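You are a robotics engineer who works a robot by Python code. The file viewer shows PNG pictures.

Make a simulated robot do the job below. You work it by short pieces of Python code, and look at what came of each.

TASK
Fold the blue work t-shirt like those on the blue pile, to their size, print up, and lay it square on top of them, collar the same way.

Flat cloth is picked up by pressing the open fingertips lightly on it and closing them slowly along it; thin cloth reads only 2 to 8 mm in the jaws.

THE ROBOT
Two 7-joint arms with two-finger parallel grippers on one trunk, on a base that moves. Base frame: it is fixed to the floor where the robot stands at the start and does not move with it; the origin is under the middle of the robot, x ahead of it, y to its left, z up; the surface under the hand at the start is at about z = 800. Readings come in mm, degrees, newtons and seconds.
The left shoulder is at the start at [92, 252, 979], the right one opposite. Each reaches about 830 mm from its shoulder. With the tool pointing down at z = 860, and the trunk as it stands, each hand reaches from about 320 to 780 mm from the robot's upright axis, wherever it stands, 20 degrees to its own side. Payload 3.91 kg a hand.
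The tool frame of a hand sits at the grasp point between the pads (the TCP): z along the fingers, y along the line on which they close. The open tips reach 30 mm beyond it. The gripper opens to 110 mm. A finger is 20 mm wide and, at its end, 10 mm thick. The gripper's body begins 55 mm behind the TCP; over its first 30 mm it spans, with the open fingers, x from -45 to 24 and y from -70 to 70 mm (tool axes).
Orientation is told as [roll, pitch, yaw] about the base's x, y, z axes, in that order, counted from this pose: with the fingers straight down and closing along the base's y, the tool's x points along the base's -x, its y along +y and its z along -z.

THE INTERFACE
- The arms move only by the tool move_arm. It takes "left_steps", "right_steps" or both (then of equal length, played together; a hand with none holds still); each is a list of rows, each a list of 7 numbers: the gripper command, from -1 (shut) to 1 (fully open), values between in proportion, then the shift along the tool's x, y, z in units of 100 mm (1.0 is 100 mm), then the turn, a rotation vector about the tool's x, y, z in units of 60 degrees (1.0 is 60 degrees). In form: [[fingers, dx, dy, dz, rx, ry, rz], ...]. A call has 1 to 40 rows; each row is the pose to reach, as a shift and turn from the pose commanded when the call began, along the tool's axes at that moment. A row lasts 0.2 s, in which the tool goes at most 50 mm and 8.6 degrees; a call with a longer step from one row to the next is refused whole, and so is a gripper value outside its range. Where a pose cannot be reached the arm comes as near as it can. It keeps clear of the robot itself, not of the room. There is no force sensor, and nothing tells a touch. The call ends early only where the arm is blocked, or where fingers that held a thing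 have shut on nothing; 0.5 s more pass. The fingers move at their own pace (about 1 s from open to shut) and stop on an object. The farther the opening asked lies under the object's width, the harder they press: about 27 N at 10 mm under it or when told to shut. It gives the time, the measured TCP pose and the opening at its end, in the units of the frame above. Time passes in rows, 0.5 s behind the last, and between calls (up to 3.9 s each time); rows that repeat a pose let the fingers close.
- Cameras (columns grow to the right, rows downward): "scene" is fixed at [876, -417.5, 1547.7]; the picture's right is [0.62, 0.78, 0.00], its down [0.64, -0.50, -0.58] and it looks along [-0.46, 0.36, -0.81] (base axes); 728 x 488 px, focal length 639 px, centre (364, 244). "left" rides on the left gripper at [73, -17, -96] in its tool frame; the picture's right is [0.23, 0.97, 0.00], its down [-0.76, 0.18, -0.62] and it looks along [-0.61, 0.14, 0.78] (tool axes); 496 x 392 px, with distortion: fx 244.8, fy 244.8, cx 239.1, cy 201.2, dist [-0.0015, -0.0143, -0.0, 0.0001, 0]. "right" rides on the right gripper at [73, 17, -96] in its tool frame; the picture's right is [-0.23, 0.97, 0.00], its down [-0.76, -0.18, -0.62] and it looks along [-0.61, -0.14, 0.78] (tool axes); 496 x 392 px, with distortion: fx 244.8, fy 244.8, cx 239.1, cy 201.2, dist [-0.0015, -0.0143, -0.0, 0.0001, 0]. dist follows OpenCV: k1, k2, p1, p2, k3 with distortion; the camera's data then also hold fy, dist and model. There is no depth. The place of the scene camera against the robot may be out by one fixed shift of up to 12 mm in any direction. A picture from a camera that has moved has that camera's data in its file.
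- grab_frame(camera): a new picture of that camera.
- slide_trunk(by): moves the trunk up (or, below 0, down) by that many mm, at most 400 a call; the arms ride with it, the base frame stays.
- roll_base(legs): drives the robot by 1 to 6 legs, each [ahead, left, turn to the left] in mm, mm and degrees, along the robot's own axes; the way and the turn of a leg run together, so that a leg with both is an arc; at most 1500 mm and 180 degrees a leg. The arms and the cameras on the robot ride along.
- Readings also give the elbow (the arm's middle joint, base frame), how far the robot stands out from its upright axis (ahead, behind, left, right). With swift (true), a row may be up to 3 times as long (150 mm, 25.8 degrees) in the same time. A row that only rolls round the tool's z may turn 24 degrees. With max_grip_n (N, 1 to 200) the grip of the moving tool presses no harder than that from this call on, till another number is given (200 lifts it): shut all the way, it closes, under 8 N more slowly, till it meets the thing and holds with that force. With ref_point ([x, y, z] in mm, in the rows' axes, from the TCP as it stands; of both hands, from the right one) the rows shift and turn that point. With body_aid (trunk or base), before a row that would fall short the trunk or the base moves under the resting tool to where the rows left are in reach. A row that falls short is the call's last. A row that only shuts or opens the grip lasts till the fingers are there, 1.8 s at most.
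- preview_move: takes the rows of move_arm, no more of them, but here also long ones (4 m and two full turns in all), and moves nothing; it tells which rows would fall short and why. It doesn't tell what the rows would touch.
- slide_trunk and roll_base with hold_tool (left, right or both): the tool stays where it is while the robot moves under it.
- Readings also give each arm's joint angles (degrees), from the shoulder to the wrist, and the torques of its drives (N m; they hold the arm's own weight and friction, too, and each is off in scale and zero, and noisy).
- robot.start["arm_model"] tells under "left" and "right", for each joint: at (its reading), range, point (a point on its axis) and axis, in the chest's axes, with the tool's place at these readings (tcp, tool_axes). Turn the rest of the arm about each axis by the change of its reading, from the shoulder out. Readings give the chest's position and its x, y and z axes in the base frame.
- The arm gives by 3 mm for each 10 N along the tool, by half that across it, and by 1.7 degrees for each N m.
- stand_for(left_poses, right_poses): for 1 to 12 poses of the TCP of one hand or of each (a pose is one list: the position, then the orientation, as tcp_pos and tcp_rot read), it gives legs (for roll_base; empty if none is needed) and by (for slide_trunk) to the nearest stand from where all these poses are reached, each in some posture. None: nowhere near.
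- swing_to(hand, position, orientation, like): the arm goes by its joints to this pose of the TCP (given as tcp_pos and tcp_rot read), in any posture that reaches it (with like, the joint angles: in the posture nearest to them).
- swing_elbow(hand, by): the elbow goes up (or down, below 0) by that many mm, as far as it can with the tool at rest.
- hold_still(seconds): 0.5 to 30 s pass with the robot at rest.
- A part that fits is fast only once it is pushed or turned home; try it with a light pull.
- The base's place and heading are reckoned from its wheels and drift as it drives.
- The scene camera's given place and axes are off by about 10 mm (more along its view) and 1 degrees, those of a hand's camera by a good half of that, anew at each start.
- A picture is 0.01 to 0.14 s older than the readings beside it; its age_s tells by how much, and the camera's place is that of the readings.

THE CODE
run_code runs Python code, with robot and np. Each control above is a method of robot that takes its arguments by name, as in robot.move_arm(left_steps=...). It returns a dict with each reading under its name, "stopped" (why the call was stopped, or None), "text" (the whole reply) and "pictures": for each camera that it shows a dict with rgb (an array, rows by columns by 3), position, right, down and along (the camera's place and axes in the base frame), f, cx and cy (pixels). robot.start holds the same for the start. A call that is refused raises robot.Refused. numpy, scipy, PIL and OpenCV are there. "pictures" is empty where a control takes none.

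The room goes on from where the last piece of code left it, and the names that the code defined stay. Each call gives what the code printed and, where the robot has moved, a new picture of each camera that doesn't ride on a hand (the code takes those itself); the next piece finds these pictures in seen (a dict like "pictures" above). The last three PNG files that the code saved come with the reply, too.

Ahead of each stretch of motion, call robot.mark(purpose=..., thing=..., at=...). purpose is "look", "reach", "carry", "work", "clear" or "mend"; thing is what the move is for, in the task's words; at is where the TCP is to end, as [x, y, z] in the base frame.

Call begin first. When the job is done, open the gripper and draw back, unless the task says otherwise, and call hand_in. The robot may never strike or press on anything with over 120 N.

Request:
begin()

```text
The code runs in /workdir/runs/start0.
t: 0.0
left_tcp_pos: [429.9, 51.6, 1062.1]
left_tcp_rot: [-0.2, 0.1, 0.0]
left_gripper_width: 110.0
left_joint angles: [148.7, 17.2, -67.8, 94.6, -64.4, 114.7, -92.7]
left_joint torques: [16.29, 0.27, 6.37, -1.93, -0.08, 0.06, 0.07]
left_elbow: [391.1, 324.0, 1111.0]
right_tcp_pos: [413.2, -277.3, 1098.3]
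right_tcp_rot: [-0.2, -0.1, 0.2]
right_gripper_width: 110.0
right_joint angles: [22.4, 136.8, 46.1, 102.9, 139.5, -98.0, 41.9]
right_joint torques: [10.23, 5.27, 5.97, -5.6, 0.11, 0.02, -0.04]
right_elbow: [177.0, -464.1, 1223.0]
trunk travel left (down, up): [-238.0, 277.0]
robot x, y, heading: [1.4, -2.6, 0.3]
stands out: [480.0, 320.0, 400.0, 550.0]
chest position: [76.2, -0.0, 991.0]
chest axes: [[0.8001, 0.0, -0.5999], [0.0, 1.0, 0.0], [0.5999, 0.0, 0.8001]]
at 0 s; pictures: scene
```

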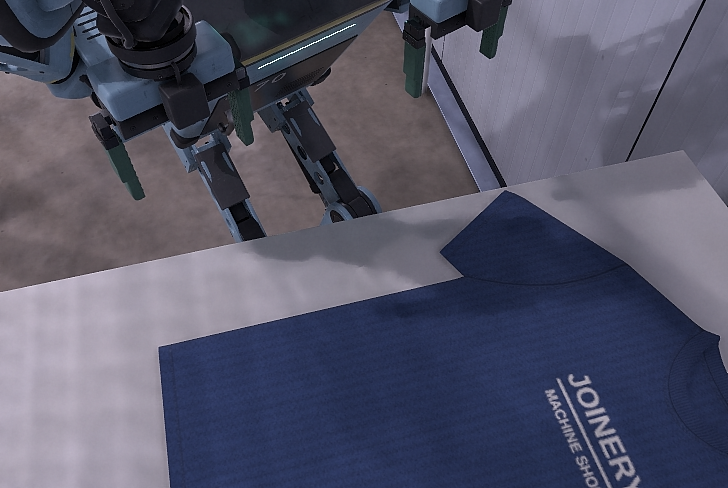

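```python
import json
from PIL import Image
for k,v in robot.start.items():
    if k!='pictures': print(k, v if k!='text' else '')
def save(p,name,scale=1):
    im=Image.fromarray(p['rgb'].astype('uint8'))
    if scale!=1: im=im.resize((int(im.width*scale),int(im.height*scale)),Image.LANCZOS)
    im.save(name)
P={}
for c in ['left','right','scene']:
    r=robot.grab_frame(camera=c)
    p=r['pictures'][c]; P[c+'0']=p
    print(c,{k:v for k,v in p.items() if k!='rgb'})
    save(p,c+'0.png',2)
```

```text
stopped None
text 
t 0.0
left_tcp_pos [429.9, 51.6, 1062.1]
left_tcp_rot [-0.2, 0.1, 0.0]
left_gripper_width 110.0
left_joint angles [148.7, 17.2, -67.8, 94.6, -64.4, 114.7, -92.7]
left_joint torques [16.29, 0.27, 6.37, -1.93, -0.08, 0.06, 0.07]
left_elbow [391.1, 324.0, 1111.0]
right_tcp_pos [413.2, -277.3, 1098.3]
right_tcp_rot [-0.2, -0.1, 0.2]
right_gripper_width 110.0
right_joint angles [22.4, 136.8, 46.1, 102.9, 139.5, -98.0, 41.9]
right_joint torques [10.23, 5.27, 5.97, -5.6, 0.11, 0.02, -0.04]
right_elbow [177.0, -464.1, 1223.0]
trunk travel left (down, up) [-238.0, 277.0]
robot x, y, heading [1.4, -2.6, 0.3]
stands out [480.0, 320.0, 400.0, 550.0]
chest position [76.2, -0.0, 991.0]
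chest axes [[0.8001, 0.0, -0.5999], [0.0, 1.0, 0.0], [0.5999, 0.0, 0.8001]]
arm_model {'left': {'at': [148.7, 17.22, -67.84, 94.65, -64.37, 114.73, -92.66], 'range': [[-66.0, 170.0], [-23.0, 147.0], [-147.0, 147.0], [2.0, 144.0], [-164.0, 164.0], [-115.0, 115.0], [-172.0, 172.0]], 'point': [[20.0, 182.0, 0.0], [20.0, 252.0, 0.0], [69.5, 281.6, 81.5], [179.8, 324.0, 284.5], [172.6, 241.7, 345.6], [126.8, 52.4, 421.4], [159.7, 52.2, 377.3]], 'axis': [[0.0, -1.0, 0.0], [-0.8544, 0.0, 0.5195], [-0.4963, -0.296, -0.8161], [0.8493, -0.3603, -0.3858], [0.2194, 0.9057, -0.3627], [0.8003, 0.0456, 0.5979], [-0.5987, 0.0039, 0.801]], 'slides': [False, False, False, False, False, False, False], 'tcp': [240.5, 51.7, 269.2], 'tool_axes': [[-0.801, 0.0008, -0.5987], [0.003, 1.0, -0.0027], [0.5987, -0.0039, -0.801]]}, 'right': {'at': [22.36, 136.84, 46.05, 102.87, 139.5, -98.04, 41.88], 'range': [[-66.0, 170.0], [-23.0, 147.0], [-147.0, 147.0], [2.0, 144.0], [-164.0, 164.0], [-115.0, 115.0], [-172.0, 172.0]], 'point': [[20.0, -182.0, 0.0], [20.0, -252.0, 0.0], [-7.7, -320.3, 67.3], [-58.7, -463.9, 246.1], [-14.2, -415.1, 324.8], [91.3, -276.3, 440.0], [124.4, -276.6, 396.0]], 'axis': [[0.0, -1.0, 0.0], [-0.9248, 0.0, -0.3804], [-0.2775, -0.6841, 0.6746], [-0.8464, 0.5062, 0.1652], [0.5048, 0.6643, 0.5512], [0.5337, -0.7421, 0.4056], [0.6012, -0.0043, -0.7991]], 'slides': [False, False, False, False, False, False, False], 'tcp': [205.5, -277.2, 288.1], 'tool_axes': [[-0.7991, -0.0037, -0.6012], [-0.0004, 1.0, -0.0057], [0.6012, -0.0043, -0.7991]]}}
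left {'position': array([ 356.4,   35.7, 1158.8]), 'right': array([-0.2264,  0.974 , -0.0036]), 'down': array([0.7626, 0.1795, 0.6215]), 'along': array([ 0.606 ,  0.1381, -0.7834]), 'f': 244.8, 'cx': 239.1, 'cy': 201.2, 'fy': 244.8, 'dist': array([-0.0015, -0.0143, -0.    ,  0.0001,  0.    ]), 'model': 'radial', 'age_s': 0.019}
right {'position': array([ 340.3, -260.2, 1193.7]), 'right': array([ 0.2234,  0.9747, -0.0039]), 'down': array([ 0.761 , -0.1719,  0.6255]), 'along': array([ 0.609 , -0.1427, -0.7801]), 'f': 244.8, 'cx': 239.1, 'cy': 201.2, 'fy': 244.8, 'dist': array([-0.0015, -0.0143, -0.    ,  0.0001,  0.    ]), 'model': 'radial', 'age_s': 0.024}
scene {'position': array([ 876. , -417.5, 1547.7]), 'right': array([0.6198, 0.7848, 0.    ]), 'down': array([ 0.6391, -0.5047, -0.5803]), 'along': array([-0.4554,  0.3597, -0.8144]), 'f': 639.4, 'cx': 364.0, 'cy': 244.0, 'age_s': 0.015}
at 0 s; pictures: left0.png, right0.png, scene0.png
```

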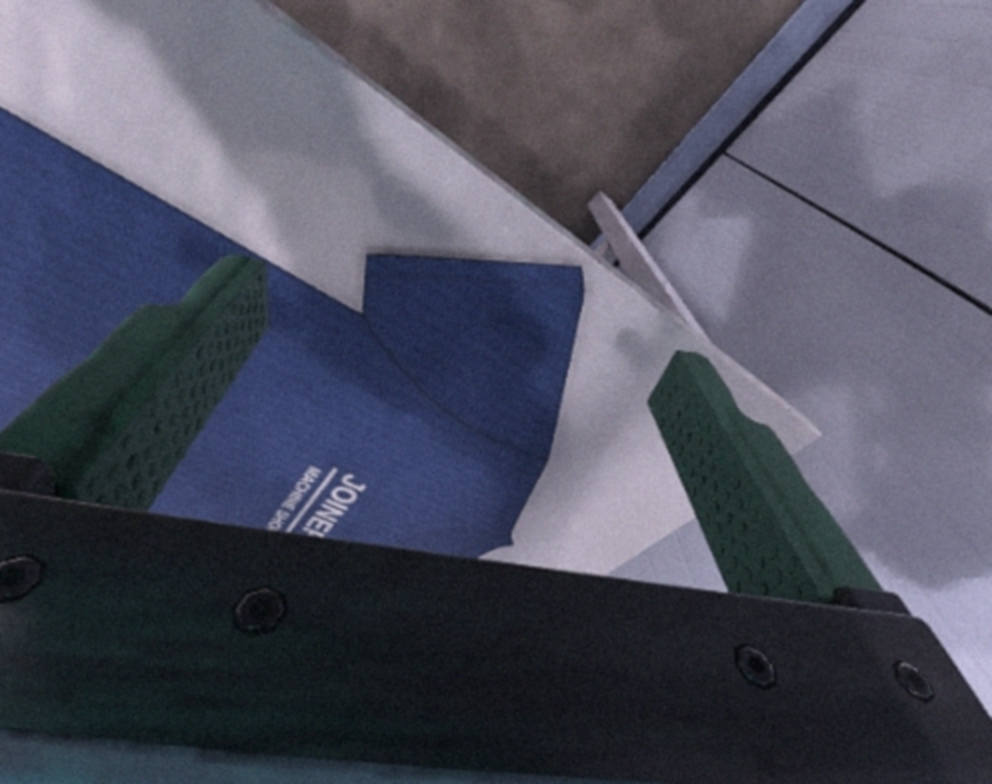

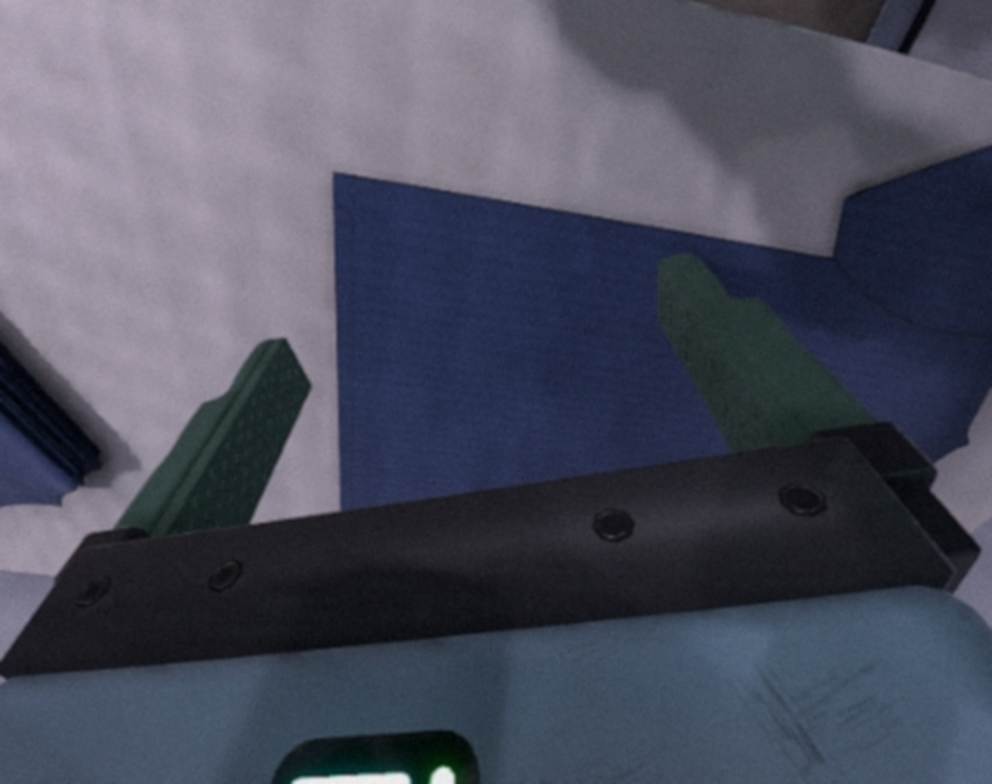

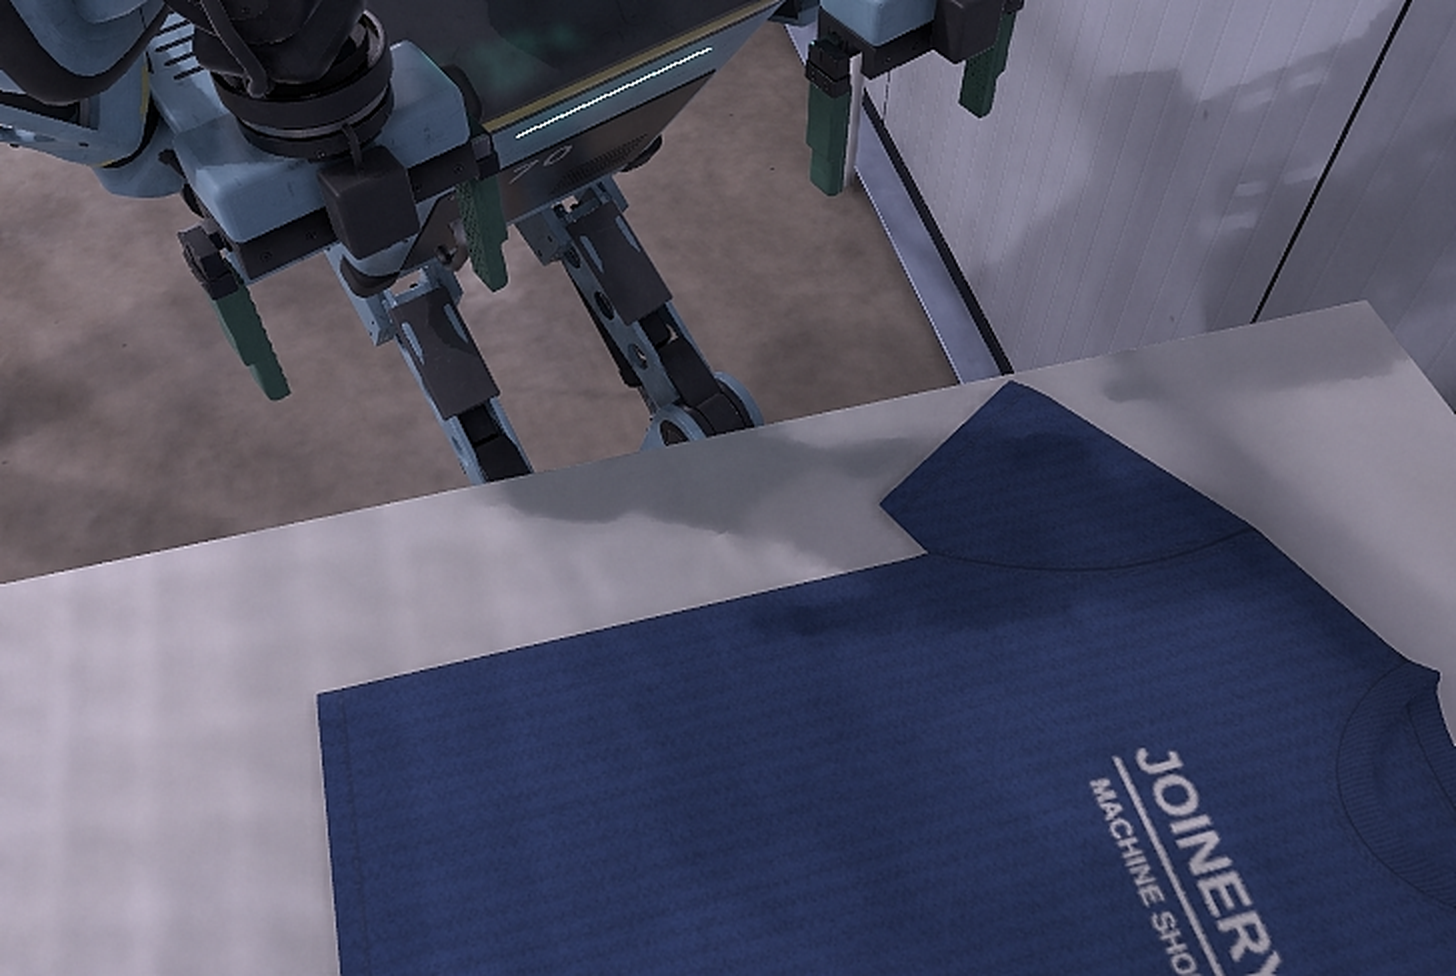

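```python
import cv2
from PIL import ImageDraw
from scipy.spatial.transform import Rotation as Rot
def proj(p,X):
    X=np.asarray(X,float); d=X-p['position']
    z=d@p['along']; x=(d@p['right'])/z; y=(d@p['down'])/z
    if 'dist' in p and p['dist'] is not None:
        k1,k2,p1,p2,k3=p['dist']; r2=x*x+y*y
        ok=r2<2.6
        s=1+k1*r2+k2*r2*r2+k3*r2**3
        x,y=x*s+2*p1*x*y+p2*(r2+2*x*x), y*s+p1*(r2+2*y*y)+2*p2*x*y
        z=np.where(ok,z,-1)
    return np.stack([p['cx']+p['f']*x,p['cy']+p.get('fy',p['f'])*y],-1),z
def ray(p,u,v):
    x=(u-p['cx'])/p['f']; y=(v-p['cy'])/p.get('fy',p['f'])
    if 'dist' in p and p['dist'] is not None:
        K=np.array([[p['f'],0,p['cx']],[0,p.get('fy',p['f']),p['cy']],[0,0,1]])
        x,y=cv2.undistortPoints(np.array([[[u,v]]],float),K,np.array(p['dist'],float))[0,0]
    d=p['along']+x*p['right']+y*p['down']
    return d/np.linalg.norm(d)
def hit(p,u,v,z=800):
    d=ray(p,u,v); t=(z-p['position'][2])/d[2]
    return p['position']+t*d
def ortho(p,xr=(100,1300),yr=(-1200,700),z=800,res=1.5,grid=100,name=None,gain=1.0):
    xs=np.arange(xr[1],xr[0],-res); ys=np.arange(yr[1],yr[0],-res)
    Y,X=np.meshgrid(ys,xs)
    uv,zz=proj(p,np.stack([X,Y,np.full_like(X,z)],-1))
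    uv[zz<=0]=-10
    im=cv2.remap(p['rgb'].astype('uint8'),uv[...,0].astype('f4'),uv[...,1].astype('f4'),cv2.INTER_CUBIC)
    im=np.clip(im*gain,0,255).astype('uint8')
    I=Image.fromarray(im); D=ImageDraw.Draw(I,'RGBA')
    if grid:
        for x in range(int(np.ceil(xr[0]/grid)*grid),int(xr[1]),grid):
            r=(xr[1]-x)/res; D.line([(0,r),(I.width,r)],fill=(255,255,0,70)); D.text((2,r),str(x),fill=(255,255,0))
        for y in range(int(np.ceil(yr[0]/grid)*grid),int(yr[1]),grid):
            c=(yr[1]-y)/res; D.line([(c,0),(c,I.height)],fill=(255,255,0,70)); D.text((c+2,2),str(y),fill=(255,255,0))
    if name: I.save(name)
    return I
for c in ['left','right','scene']:
    ortho(P[c+'0'],name='o_'+c+'.png',gain=1.3)
s=P['scene0']
for n,uv in dict(hem=(159,347),armpit=(464,276.5),sl1=(440,252),sl2=(506,190.5),sh=(627,264),neck=(720,337),tcorner=(683,150),tedge=(0,291),hem2=(170,487)).items():
    print(n,hit(s,*uv).round(0))
s=P['right0']
for n,uv in dict(hem=(167,86),armpit=(416.5,129),sl1=(423,99),neck=(485,221),pile=(50,232),pile2=(0,165)).items():
    print(n,hit(s,*uv).round(0))
s=P['left0']
for n,uv in dict(armpit=(181,156.5),sl1=(183.5,127),sl2=(291,133),sh=(273,230),neck=(256,272),tcorner=(410,217)).items():
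    print(n,hit(s,*uv).round(0))
```

```text
hem [ 422. -395.  800.]
armpit [587. -13. 800.]
sl1 [536. -11. 800.]
sl2 [514. 145. 800.]
sh [714. 181. 800.]
neck [862. 184. 800.]
tcorner [630. 429. 800.]
tedge [ 212. -526.  800.]
hem2 [ 587. -468.  800.]
hem [ 408. -388.  800.]
armpit [562.  -9. 800.]
sl1 [512.  -9. 800.]
neck [824. 191. 800.]
pile [ 640. -781.  800.]
pile2 [ 464. -751.  800.]
armpit [565. -15. 800.]
sl1 [514. -15. 800.]
sl2 [486. 146. 800.]
sh [692. 184. 800.]
neck [838. 189. 800.]
tcorner [595. 436. 800.]
at 0 s; pictures: o_left.png, o_right.png, o_scene.png
```

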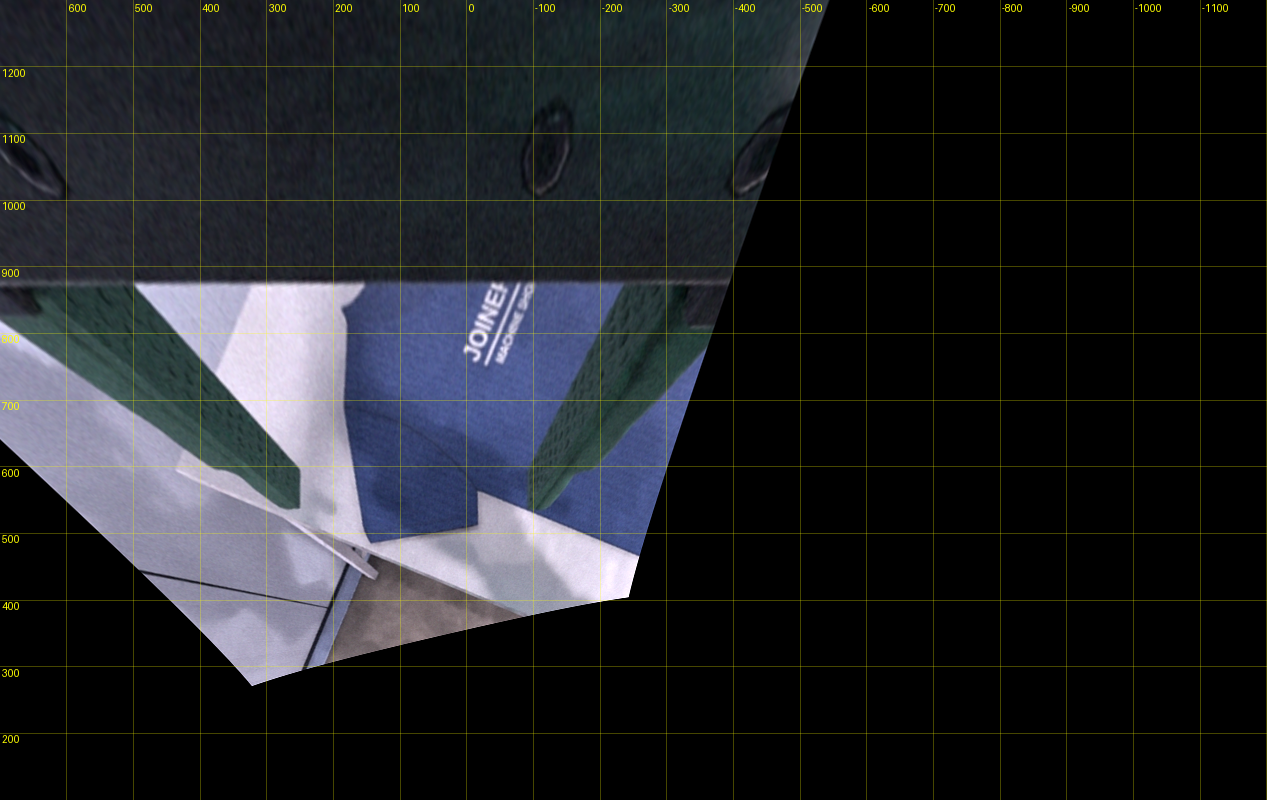

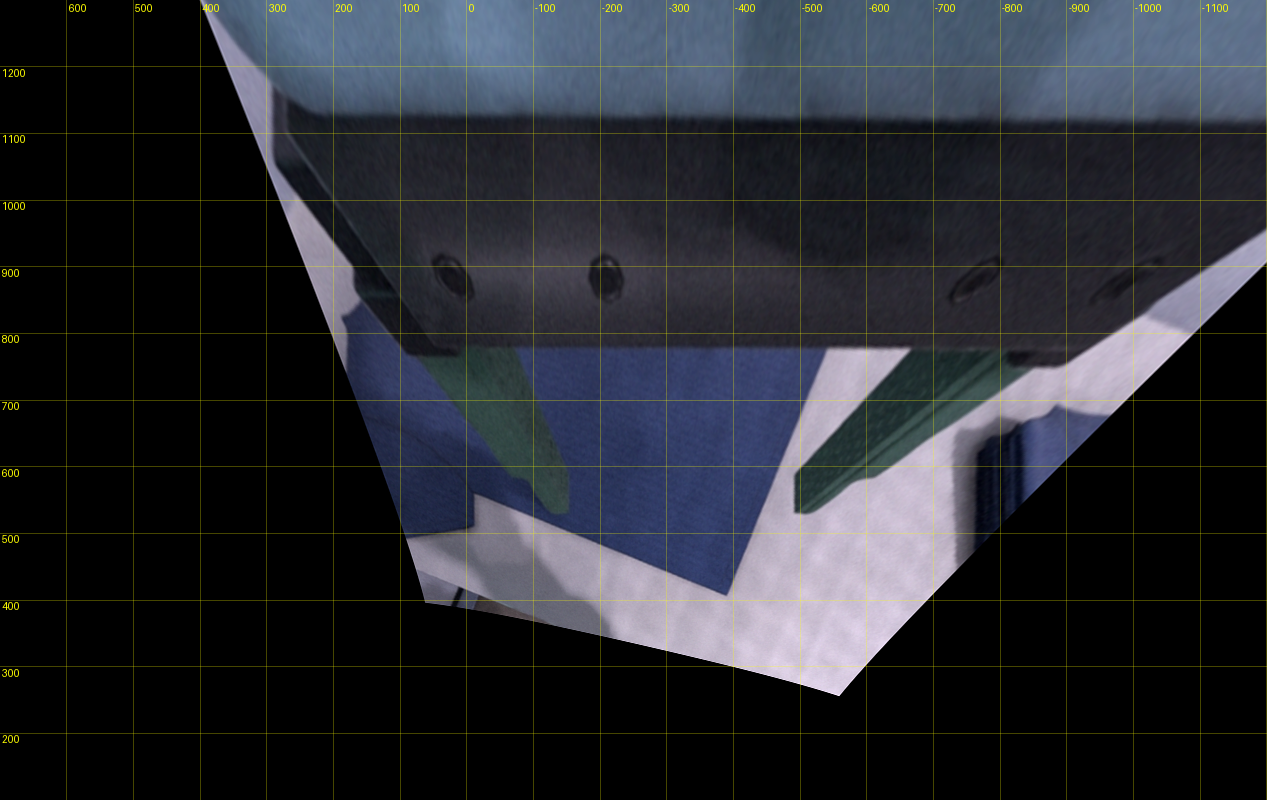

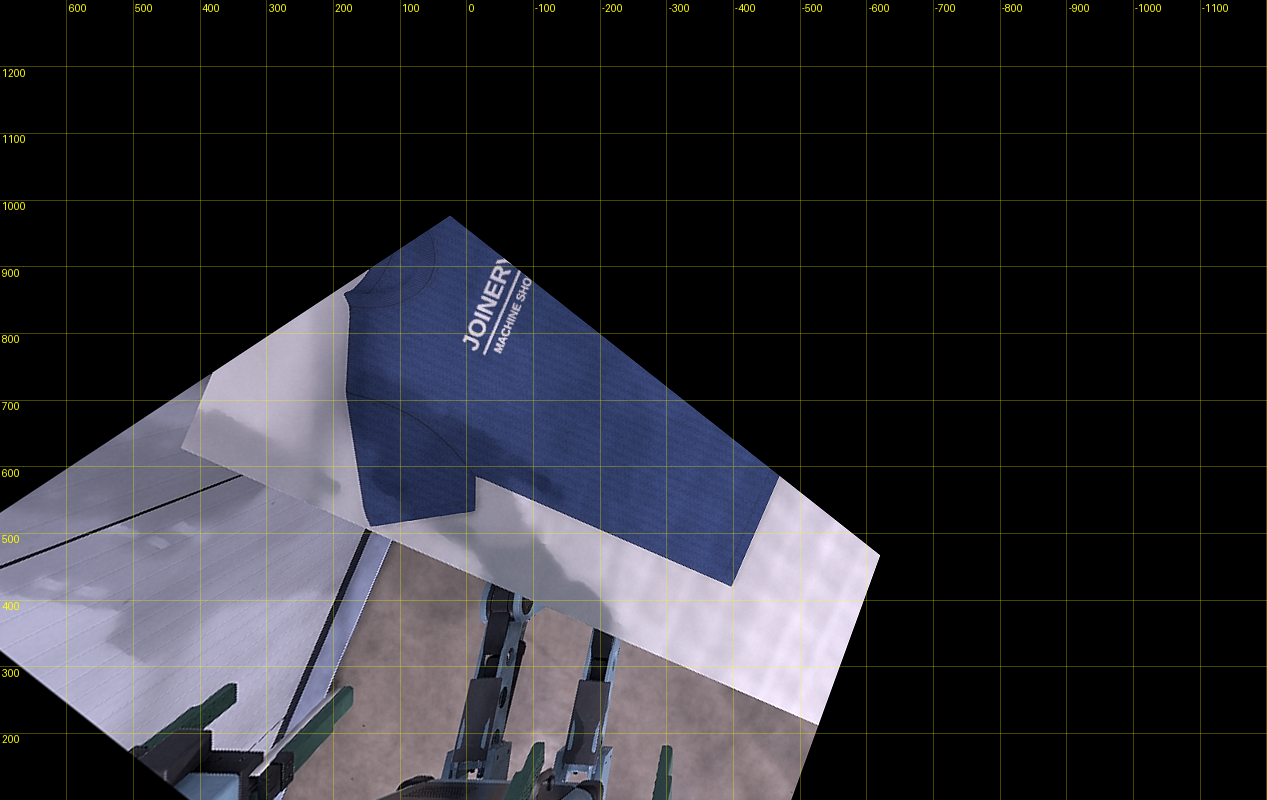

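```python
TH=np.radians(-22.3)
Rt=np.array([[np.cos(TH),-np.sin(TH),0],[np.sin(TH),np.cos(TH),0],[0,0,1]])  # table->base
def toT(X): return np.asarray(X,float)@Rt
def toB(X): return np.asarray(X,float)@Rt.T
s=P['scene0']
for n,uv,z in [('base1',(480,191),0),('base2',(428,92),0),('base3',(393,15),0),('basetop',(506,186),100),('basetop2',(432,47),100),('seam1',(627,161),500),('pole',(425,92),0)]:
    print(n,toT(hit(s,*uv,z)).round(0))
s=P['left0']
for n,uv,z in [('base1',(311,104),0),('base2',(402,0),0),('leg',(297,101),0),('tedge',(130,0),800),('tedge',(295,124),800),('corner',(410,217),800),('side',(305,286),800)]:
    print(n,toT(hit(s,*uv,z)).round(0))
def tri(obs):
    A=np.zeros((3,3));b=np.zeros(3)
    for p,uv in obs:
        d=ray(p,*uv);M=np.eye(3)-np.outer(d,d);A+=M;b+=M@p['position']
    X=np.linalg.solve(A,b)
    return X,[float(np.linalg.norm(np.cross(X-p['position'],ray(p,*uv)))) for p,uv in obs]
print(tri([(P['left0'],(181,156.5)),(P['right0'],(416.5,129))]))
print(tri([(P['left0'],(183.5,127)),(P['right0'],(423,99))]))
print(tri([(P['left0'],(256,272)),(P['right0'],(485,221))]))
print(tri([(P['left0'],(181,156.5)),(P['scene0'],(464,276.5))]))
print(tri([(P['right0'],(167,86)),(P['scene0'],(159,347))]))
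Image.fromarray(P['scene0']['rgb']).crop((560,280,728,488)).resize((840,1040),Image.LANCZOS).point(lambda v:min(255,v*2)).save('a.png')
Image.fromarray(P['right0']['rgb']).crop((0,130,120,310)).resize((720,1080),Image.LANCZOS).point(lambda v:min(255,v*2)).save('b.png')
import inspect
print([m for m in dir(robot) if not m.startswith('_')])
```

```text
base1 [-188.  659.    0.]
base2 [-670.  654.    0.]
base3 [-1138.   671.     0.]
basetop [-110.  695.  100.]
basetop2 [-784.  701.  100.]
seam1 [195. 775. 500.]
pole [-673.  644.    0.]
base1 [411. 636.   0.]
base2 [-56. 637.   0.]
leg [439. 574.   0.]
tedge [382.  61. 800.]
tedge [380. 315. 800.]
corner [385. 630. 800.]
side [678. 632. 800.]
(array([558.78312696, -13.50752624, 808.27611762]), [1.047821851778354, 1.047821851778373])
(array([509.47193387, -13.9424953 , 808.45885636]), [0.626375076152108, 0.6263750761521883])
(array([816.39937211, 181.99678509, 811.2801678 ]), [4.028607036227305, 4.028607036227363])
(array([578.1443776 , -11.34515697, 785.39787514]), [7.071399694286716, 7.07139969428666])
(array([ 410.94042634, -394.61900151,  781.37574079]), [0.3122997814439585, 0.3122997814439266])
['Refused', 'start']
at 0 s; pictures: a.png, b.png
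```

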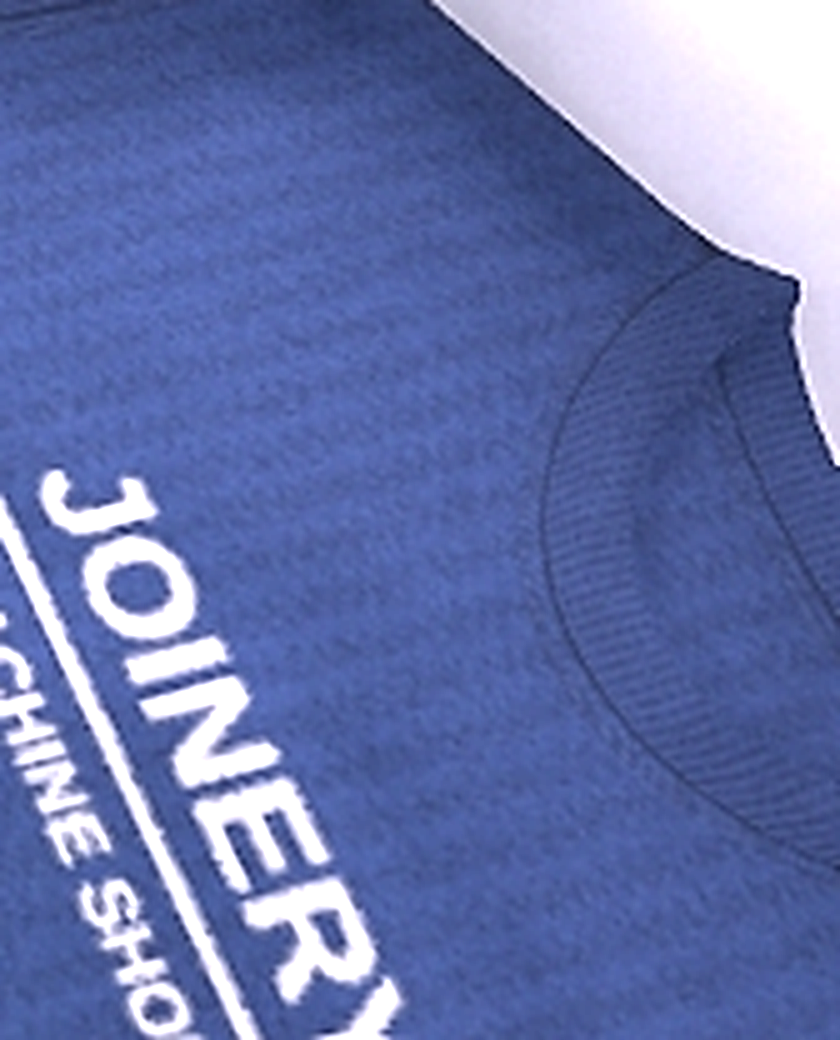

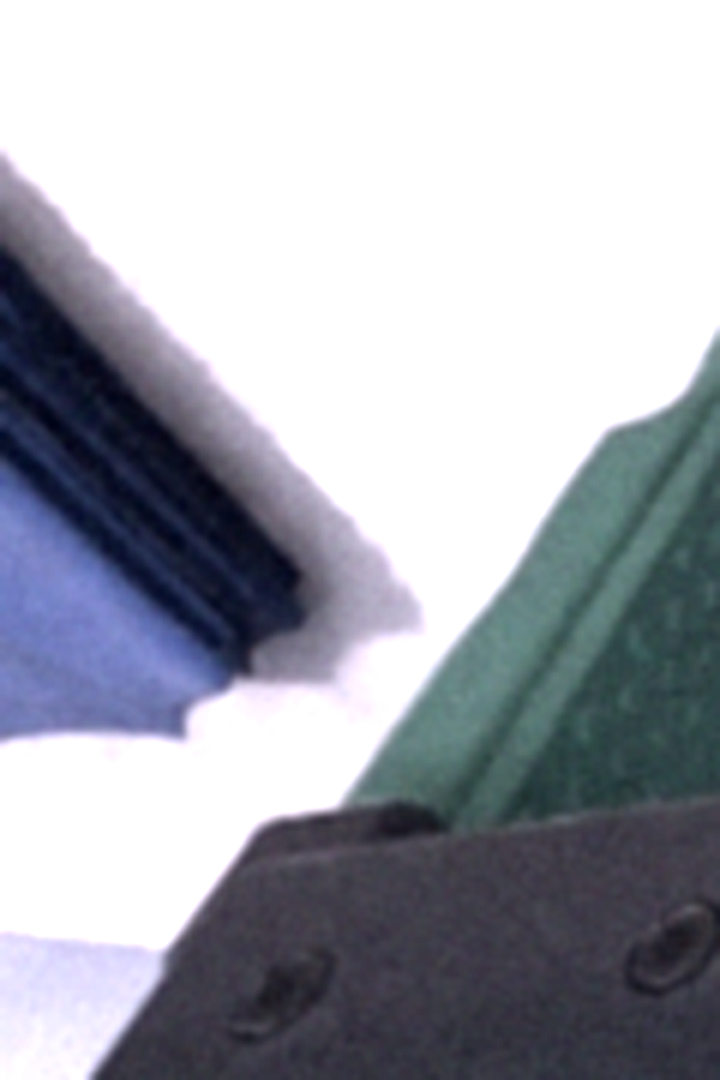

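```python
from scipy.spatial.transform import Slerp
R0=np.diag([-1.,1,-1])
def RM(rpy): return Rot.from_euler('xyz',rpy,degrees=True).as_matrix()@R0
def RPY(R): return Rot.from_matrix(R@R0).as_euler('xyz',degrees=True)
state={'r':robot.start}
cmd={h:(np.array(robot.start[h+'_tcp_pos'],float),RM(robot.start[h+'_tcp_rot'])) for h in ('left','right')}
grip={'left':1.0,'right':1.0}
def sync(r,hands=('left','right')):
    state['r']=r
    for h in hands: cmd[h]=(np.array(r[h+'_tcp_pos'],float),RM(r[h+'_tcp_rot']))
def rows_of(h,traj):
    p0,Rr=cmd[h]; out=[]
    for p,R,g in traj:
        out.append([float(np.clip(g,-1,1))]+list((Rr.T@(np.asarray(p)-p0))/100)+list(Rot.from_matrix(Rr.T@R).as_rotvec(degrees=True)/60))
    return out
def seg(a,b,n,ease=True):
    (p0,Ra,g0),(p1,Rb,g1)=a,b
    sl=Slerp([0,1],Rot.from_matrix([Ra,Rb])); out=[]
    for i in range(1,n+1):
        t=i/n
        if ease: t=0.5*t+0.5*(3*t*t-2*t**3)
        out.append((np.asarray(p0)*(1-t)+np.asarray(p1)*t,sl(t).as_matrix(),g0*(1-t)+g1*t))
    return out
def cur(h): return (cmd[h][0].copy(),cmd[h][1].copy(),grip[h])
def need(a,b,v=36,w=6.3):
    return max(1,int(np.ceil(max(np.linalg.norm(np.asarray(b[0])-a[0])/v,np.degrees(Rot.from_matrix(a[1].T@b[1]).magnitude())/w))))
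def show(r):
    print('t',r.get('t'),'stopped',r.get('stopped'))
    for h in ('left','right'):
        print(h,'T',toT(r[h+'_tcp_pos']).round(1),'B',r[h+'_tcp_pos'],r[h+'_tcp_rot'],'w',r[h+'_gripper_width'],'elbT',toT(r[h+'_elbow']).round(0),'q',r[h+'_joint angles'])
    print('base',r['robot x, y, heading'],'out',r['stands out'],'chest',r['chest position'],'trunk',r['trunk travel left (down, up)'])
def play(L=None,Rr=None,preview=False,**kw):
    a={}
    if L is not None: a['left_steps']=rows_of('left',L)
    if Rr is not None: a['right_steps']=rows_of('right',Rr)
    if preview:
        r=robot.preview_move(**a); print(r['text']); return r
    r=robot.move_arm(**a,**kw); state['r']=r
    for h,T in (('left',L),('right',Rr)):
        if T is None: continue
        err=np.linalg.norm(np.array(r[h+'_tcp_pos'])-T[-1][0])
        if r['stopped'] or err>12:
            print('!!',h,'off by',err,r['text'][:600]); sync(r,[h])
        else: cmd[h]=(np.array(T[-1][0],float),T[-1][1])
        grip[h]=T[-1][2]
    show(r); return r
gl=(np.array([520,0,1200.]),RM([0,-22,-22.3]),1.0)
gr=(np.array([400,-720,1130.]),RM([0,-16,-45]),1.0)
n=max(need(cur('left'),gl),need(cur('right'),gr)); print(n)
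L=seg(cur('left'),gl,n); Rr=seg(cur('right'),gr,n)
r=play(L,Rr,preview=True)
```

```text
13
left hand would fall short: row 4, 5, 6, 7, 8, 9, 10, 11, 12, 13 (row 4: the arm would meet the robot's body; short by 7.0 mm and 1.0 degrees; the last pose is in reach with the trunk moved by 50.0 mm; with body_aid the robot looks for a place from which the rows are in reach)
at 0 s; pictures: scene
```

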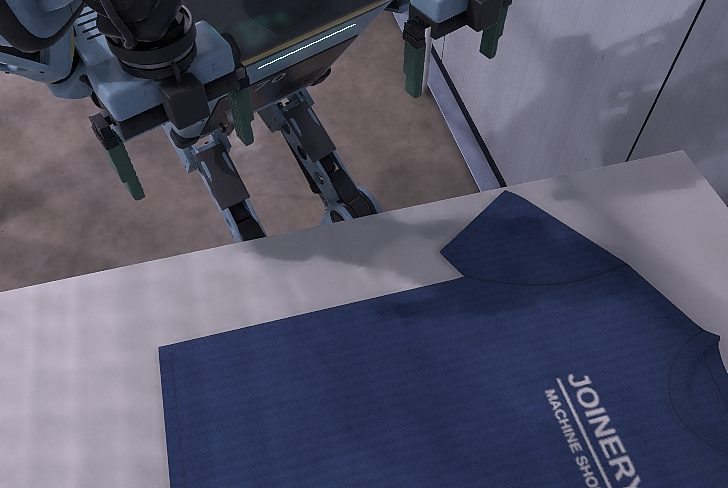

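```python
robot.mark(purpose="look",thing="blue pile and blue work t-shirt",at=[413,-277,1268])
r=robot.slide_trunk(by=170); sync(r); show(r); print(r['chest axes'])
def snap(tag,cams=('left','right'),scale=2,sv=True):
    for c in cams:
        p=robot.grab_frame(camera=c)['pictures'][c]; P[c+str(tag)]=p
        if sv: save(p,f'{c}{tag}.png',scale)
snap(1)
```

```text
t 2.6 stopped None
left T [ 378.9  211.1 1230.8] B [430.7, 51.5, 1230.8] [-0.2, 0.4, 0.0] w 110.0 elbT [ 214.  430. 1279.] q [138.4, 16.1, -70.0, 87.9, -66.8, 115.3, -98.9]
right T [ 488.5  -98.9 1267.6] B [414.4, -276.9, 1267.6] [-0.2, 0.0, 0.2] w 110.0 elbT [ 312. -347. 1405.] q [10.6, 142.5, 40.8, 96.4, 141.5, -95.6, 35.6]
base [1.5, -2.6, 0.3] out [480.0, 290.0, 390.0, 520.0] chest [44.2, -0.2, 1153.5] trunk [-408.0, 107.0]
[[0.8985, 0.0001, -0.439], [0.0, 1.0, 0.0001], [0.439, -0.0001, 0.8985]]
at 3 s; pictures: scene, left1.png, right1.png
```

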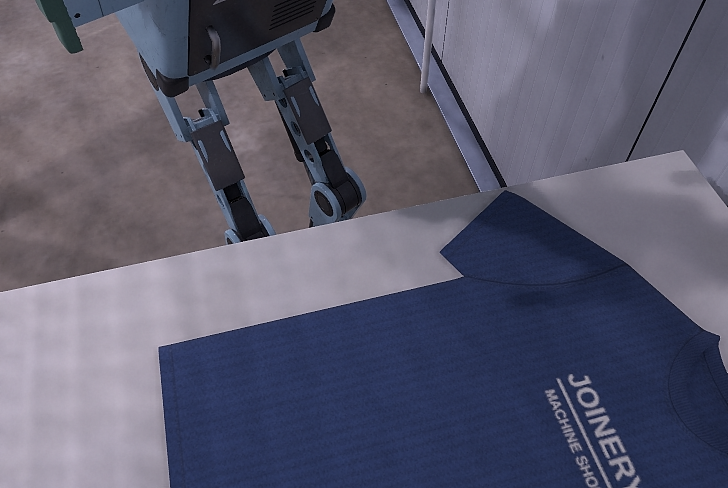

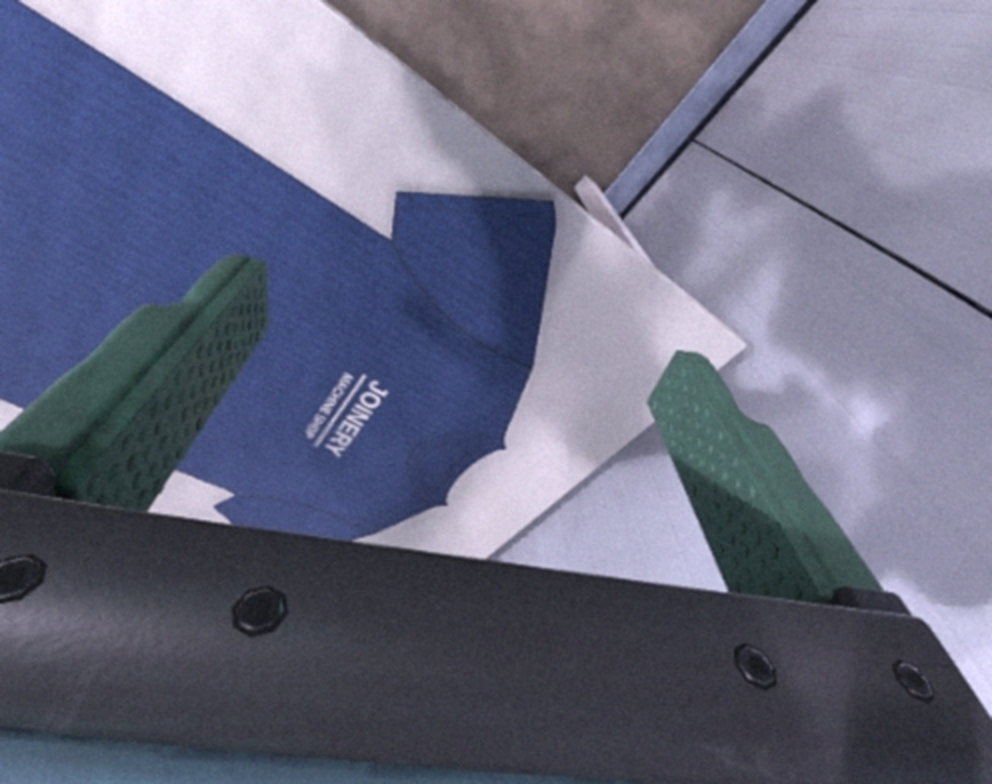

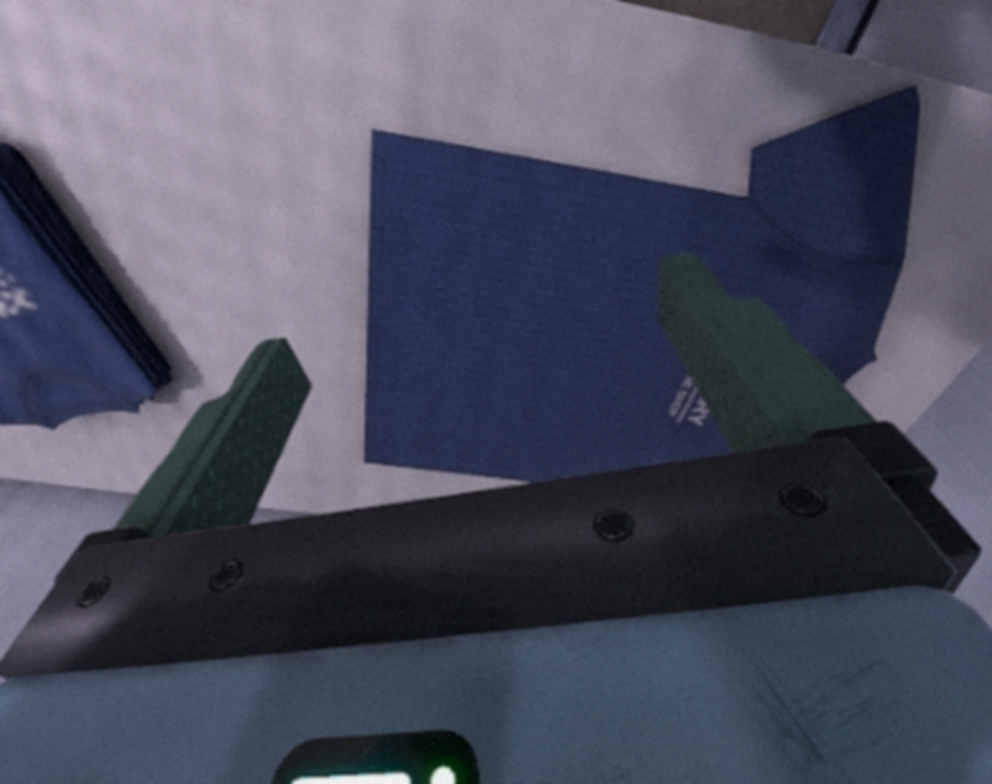

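```python
def orthoT(p,xr=(300,1250),yr=(-1100,700),z=800,res=1.5,grid=100,name=None,gain=1.0,marks=()):
    q=dict(p)
    for k in ('position','right','down','along'): q[k]=toT(p[k])
    I=ortho(q,xr,yr,z,res,grid,None,gain)
    D=ImageDraw.Draw(I)
    for m in marks:
        c=(yr[1]-m[1])/res; r=(xr[1]-m[0])/res; D.ellipse([c-3,r-3,c+3,r+3],outline=(255,0,0))
    if name: I.save(name)
    return I
def hT(p,u,v,z=800): return toT(hit(p,u,v,z)).round(1)
s=P['right1']
for n,uv in dict(hem=(186,64.5),hemfar=(182,230.5),armpit=(374,98),sl1=(376,74),sl2=(458,43),sh=(452,132),neck=(438,179),pile=(86,189),pile2=(10,74),far=(130,254)).items():
    print(n,hT(s,*uv))
s=P['left1']
for n,uv in dict(armpit=(195.5,119.5),sl1=(198.5,95.5),sl2=(277,100),sh=(267,183),neck=(253,224),neck2=(223.5,252.5),armpit2=(117,247),sl1f=(107,252.5),tcorner=(373,173)).items():
    print(n,hT(s,*uv))
print(tri([(P['left1'],(195.5,119.5)),(P['right1'],(374,98))]))
print(tri([(P['left1'],(277,100)),(P['right1'],(458,43))]))
print(tri([(P['right0'],(416.5,129)),(P['right1'],(374,98))]))
print(tri([(P['left0'],(291,133)),(P['left1'],(277,100))]))
print(tri([(P['left0'],(410,217)),(P['left1'],(373,173))]))
orthoT(P['right1'],name='a.png',gain=1.4);orthoT(P['left1'],name='b.png',gain=1.2)

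AM=robot.start['arm_model']
def fk(h,q):
    m=AM[h]; R=np.eye(3); t=np.zeros(3); pts=[];axs=[]
    for i in range(7):
        a=np.array(m['axis'][i]);a=a/np.linalg.norm(a); c=np.array(m['point'][i])
        pts.append(R@c+t); axs.append(R@a)
        Ri=Rot.from_rotvec(a*np.radians(q[i]-m['at'][i])).as_matrix()
        t=R@(c-Ri@c)+t; R=R@Ri
    return R@np.array(m['tcp'])+t, R@np.array(m['tool_axes']).T, np.array(pts),np.array(axs)
def chest(r): return np.array(r['chest position'],float),np.array(r['chest axes'],float).T
for h in ('left','right'):
    c,C=chest(state['r']); p,R,pts,_=fk(h,state['r'][h+'_joint angles'])
    print(h,c+C@p,RPY(C@R),c+C@pts[3],c+C@pts[1])
```

```text
hem [ 524.7 -204.5  800. ]
hemfar [1010.6 -203.   800. ]
armpit [522.3 206.6 800. ]
sl1 [476.6 186.9 800. ]
sl2 [394.  320.9 800. ]
sh [562.4 433.6 800. ]
neck [691.  488.8 800. ]
pile [ 887.4 -476.5  800. ]
pile2 [ 599.  -574.8  800. ]
far [1161.9 -384.2  800. ]
armpit [526.6 200.  800. ]
sl1 [479.4 180.7 800. ]
sl2 [392.8 317.4 800. ]
sh [564.5 432.1 800. ]
neck [701.2 491.2 800. ]
neck2 [859.2 490.5 800. ]
armpit2 [1036.7  196.8  800. ]
sl1f [1083.   178.7  800. ]
tcorner [386.2 629.7 800. ]
(array([556.76822774, -13.35271458, 814.29766919]), [0.6874518728756415, 0.6874518728756892])
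(array([483.81751107, 143.55795953, 805.10076607]), [1.1098448371959018, 1.1098448371960312])
(array([563.22978243,  -6.32457611, 797.28319712]), [0.7497047994495407, 0.7497047994495747])
(array([480.15658783, 141.30631716, 815.7534373 ]), [0.042547464994856905, 0.042547464994915])
(array([596.18086691, 436.77173933, 799.3724613 ]), [0.39788500907891894, 0.39788500907896446])
left [ 430.61178105   51.82789619 1230.97137115] [-0.127056    0.35811717  0.06216727] [ 361.23107484  317.02178545 1278.80746269] [  62.17    251.802  1144.7452]
right [ 414.35322194 -277.13186038 1267.4058597 ] [-0.14477381  0.02834127  0.24583475] [ 157.55181715 -439.28168545 1404.62944627] [  62.17   -252.198  1144.6948]
at 3 s; pictures: a.png, b.png
```

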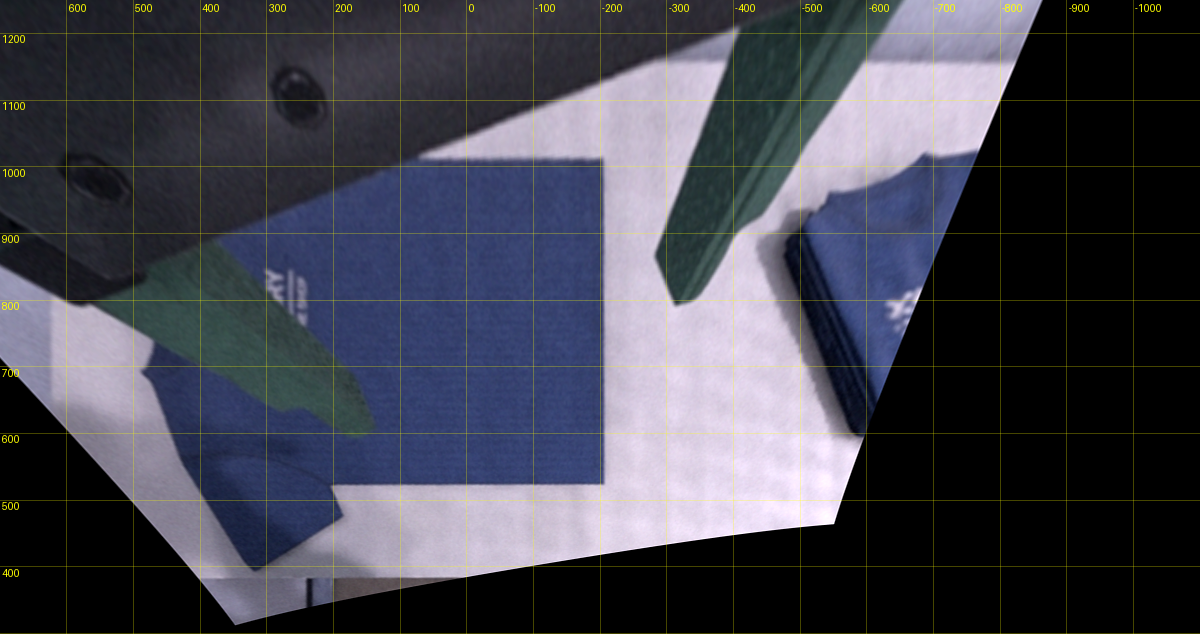

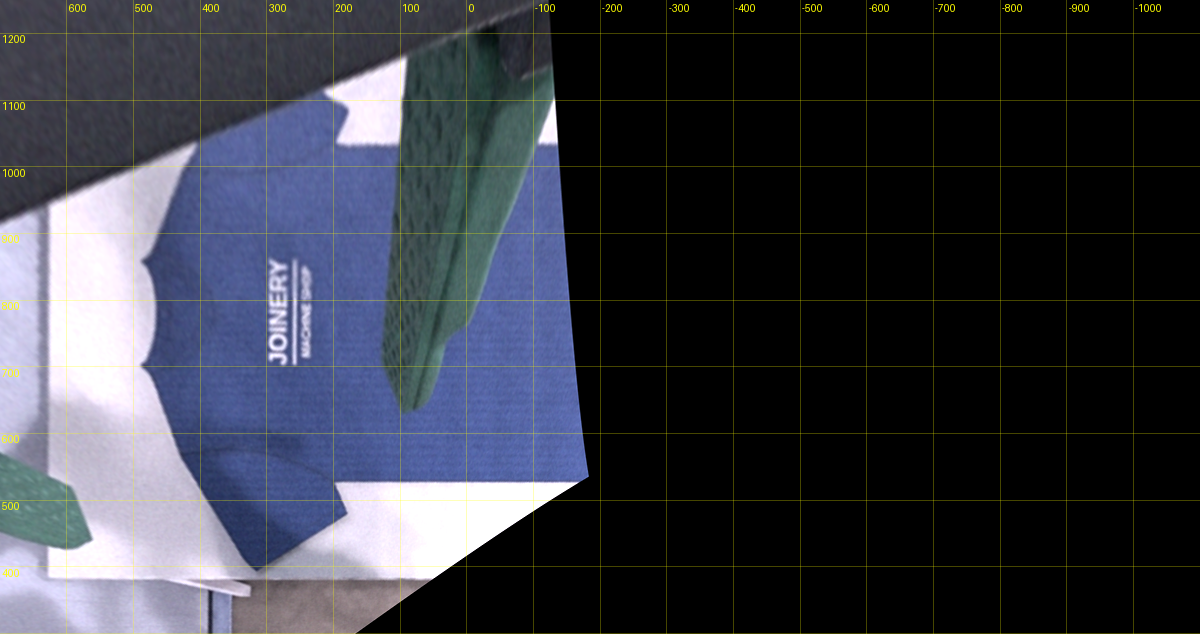

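```python
CAM={}
for h in ('left','right'):
    p=P[h+'1']; t,R=cmd[h]
    CAM[h]={'position':R.T@(p['position']-t),**{k:R.T@p[k] for k in ('right','down','along')}}
def camat(h,t,R):
    q={k:P[h+'1'][k] for k in ('f','fy','cx','cy','dist')}
    q['position']=t+R@CAM[h]['position']
    for k in ('right','down','along'): q[k]=R@CAM[h][k]
    return q
pc=np.array([[300,-750,850],[650,-750,850],[650,-990,850],[300,-990,850]])
gr=(np.array([440,-740,1170.]),RM([0,-14,-58]),1.0)
print(proj(camat('right',gr[0],gr[1]),pc)[0].round())
n=need(cur('right'),gr);Rr=seg(cur('right'),gr,n)
r=play(None,Rr,preview=True)
```

```text
[[110. -27.]
 [351.  66.]
 [282. 170.]
 [116. 133.]]
every row is in reach
at 3 s; pictures: scene
```

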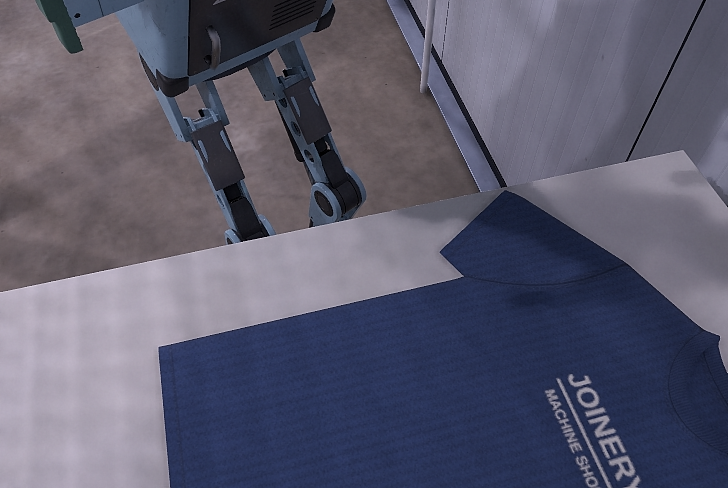

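```python
gr=(np.array([410,-740,1170.]),RM([0,-5,-55]),1.0)
print(proj(camat('right',gr[0],gr[1]),pc)[0].round())
n=need(cur('right'),gr);Rr=seg(cur('right'),gr,n)
r=play(None,Rr,preview=True)
if 'every row' in r['text']:
    robot.mark(purpose="look",thing="blue pile",at=list(gr[0]))
    r=play(None,Rr)
    snap(2,('right',))
    orthoT(P['right2'],z=850,xr=(400,1200),yr=(-1200,-200),res=1,name='a.png',gain=1.5)
```

```text
[[157.  22.]
 [361. 114.]
 [291. 206.]
 [137. 161.]]
every row is in reach
t 5.9 stopped None
left T [ 378.5  210.9 1231.9] B [430.2, 51.5, 1231.9] [-0.2, 0.3, 0.0] w 110.0 elbT [ 214.  430. 1280.] q [138.4, 16.1, -70.0, 87.9, -66.8, 115.3, -98.9]
right T [ 659.5 -529.7 1171.3] B [409.2, -740.3, 1171.3] [0.3, -5.2, -54.8] w 110.0 elbT [ 358. -434. 1283.] q [-2.0, 119.2, 20.3, 41.0, 113.4, -97.3, 20.5]
base [1.4, -2.6, 0.3] out [480.0, 290.0, 390.0, 790.0] chest [43.9, -0.1, 1153.9] trunk [-408.0, 107.0]
at 6 s; pictures: scene, right2.png, a.png
```

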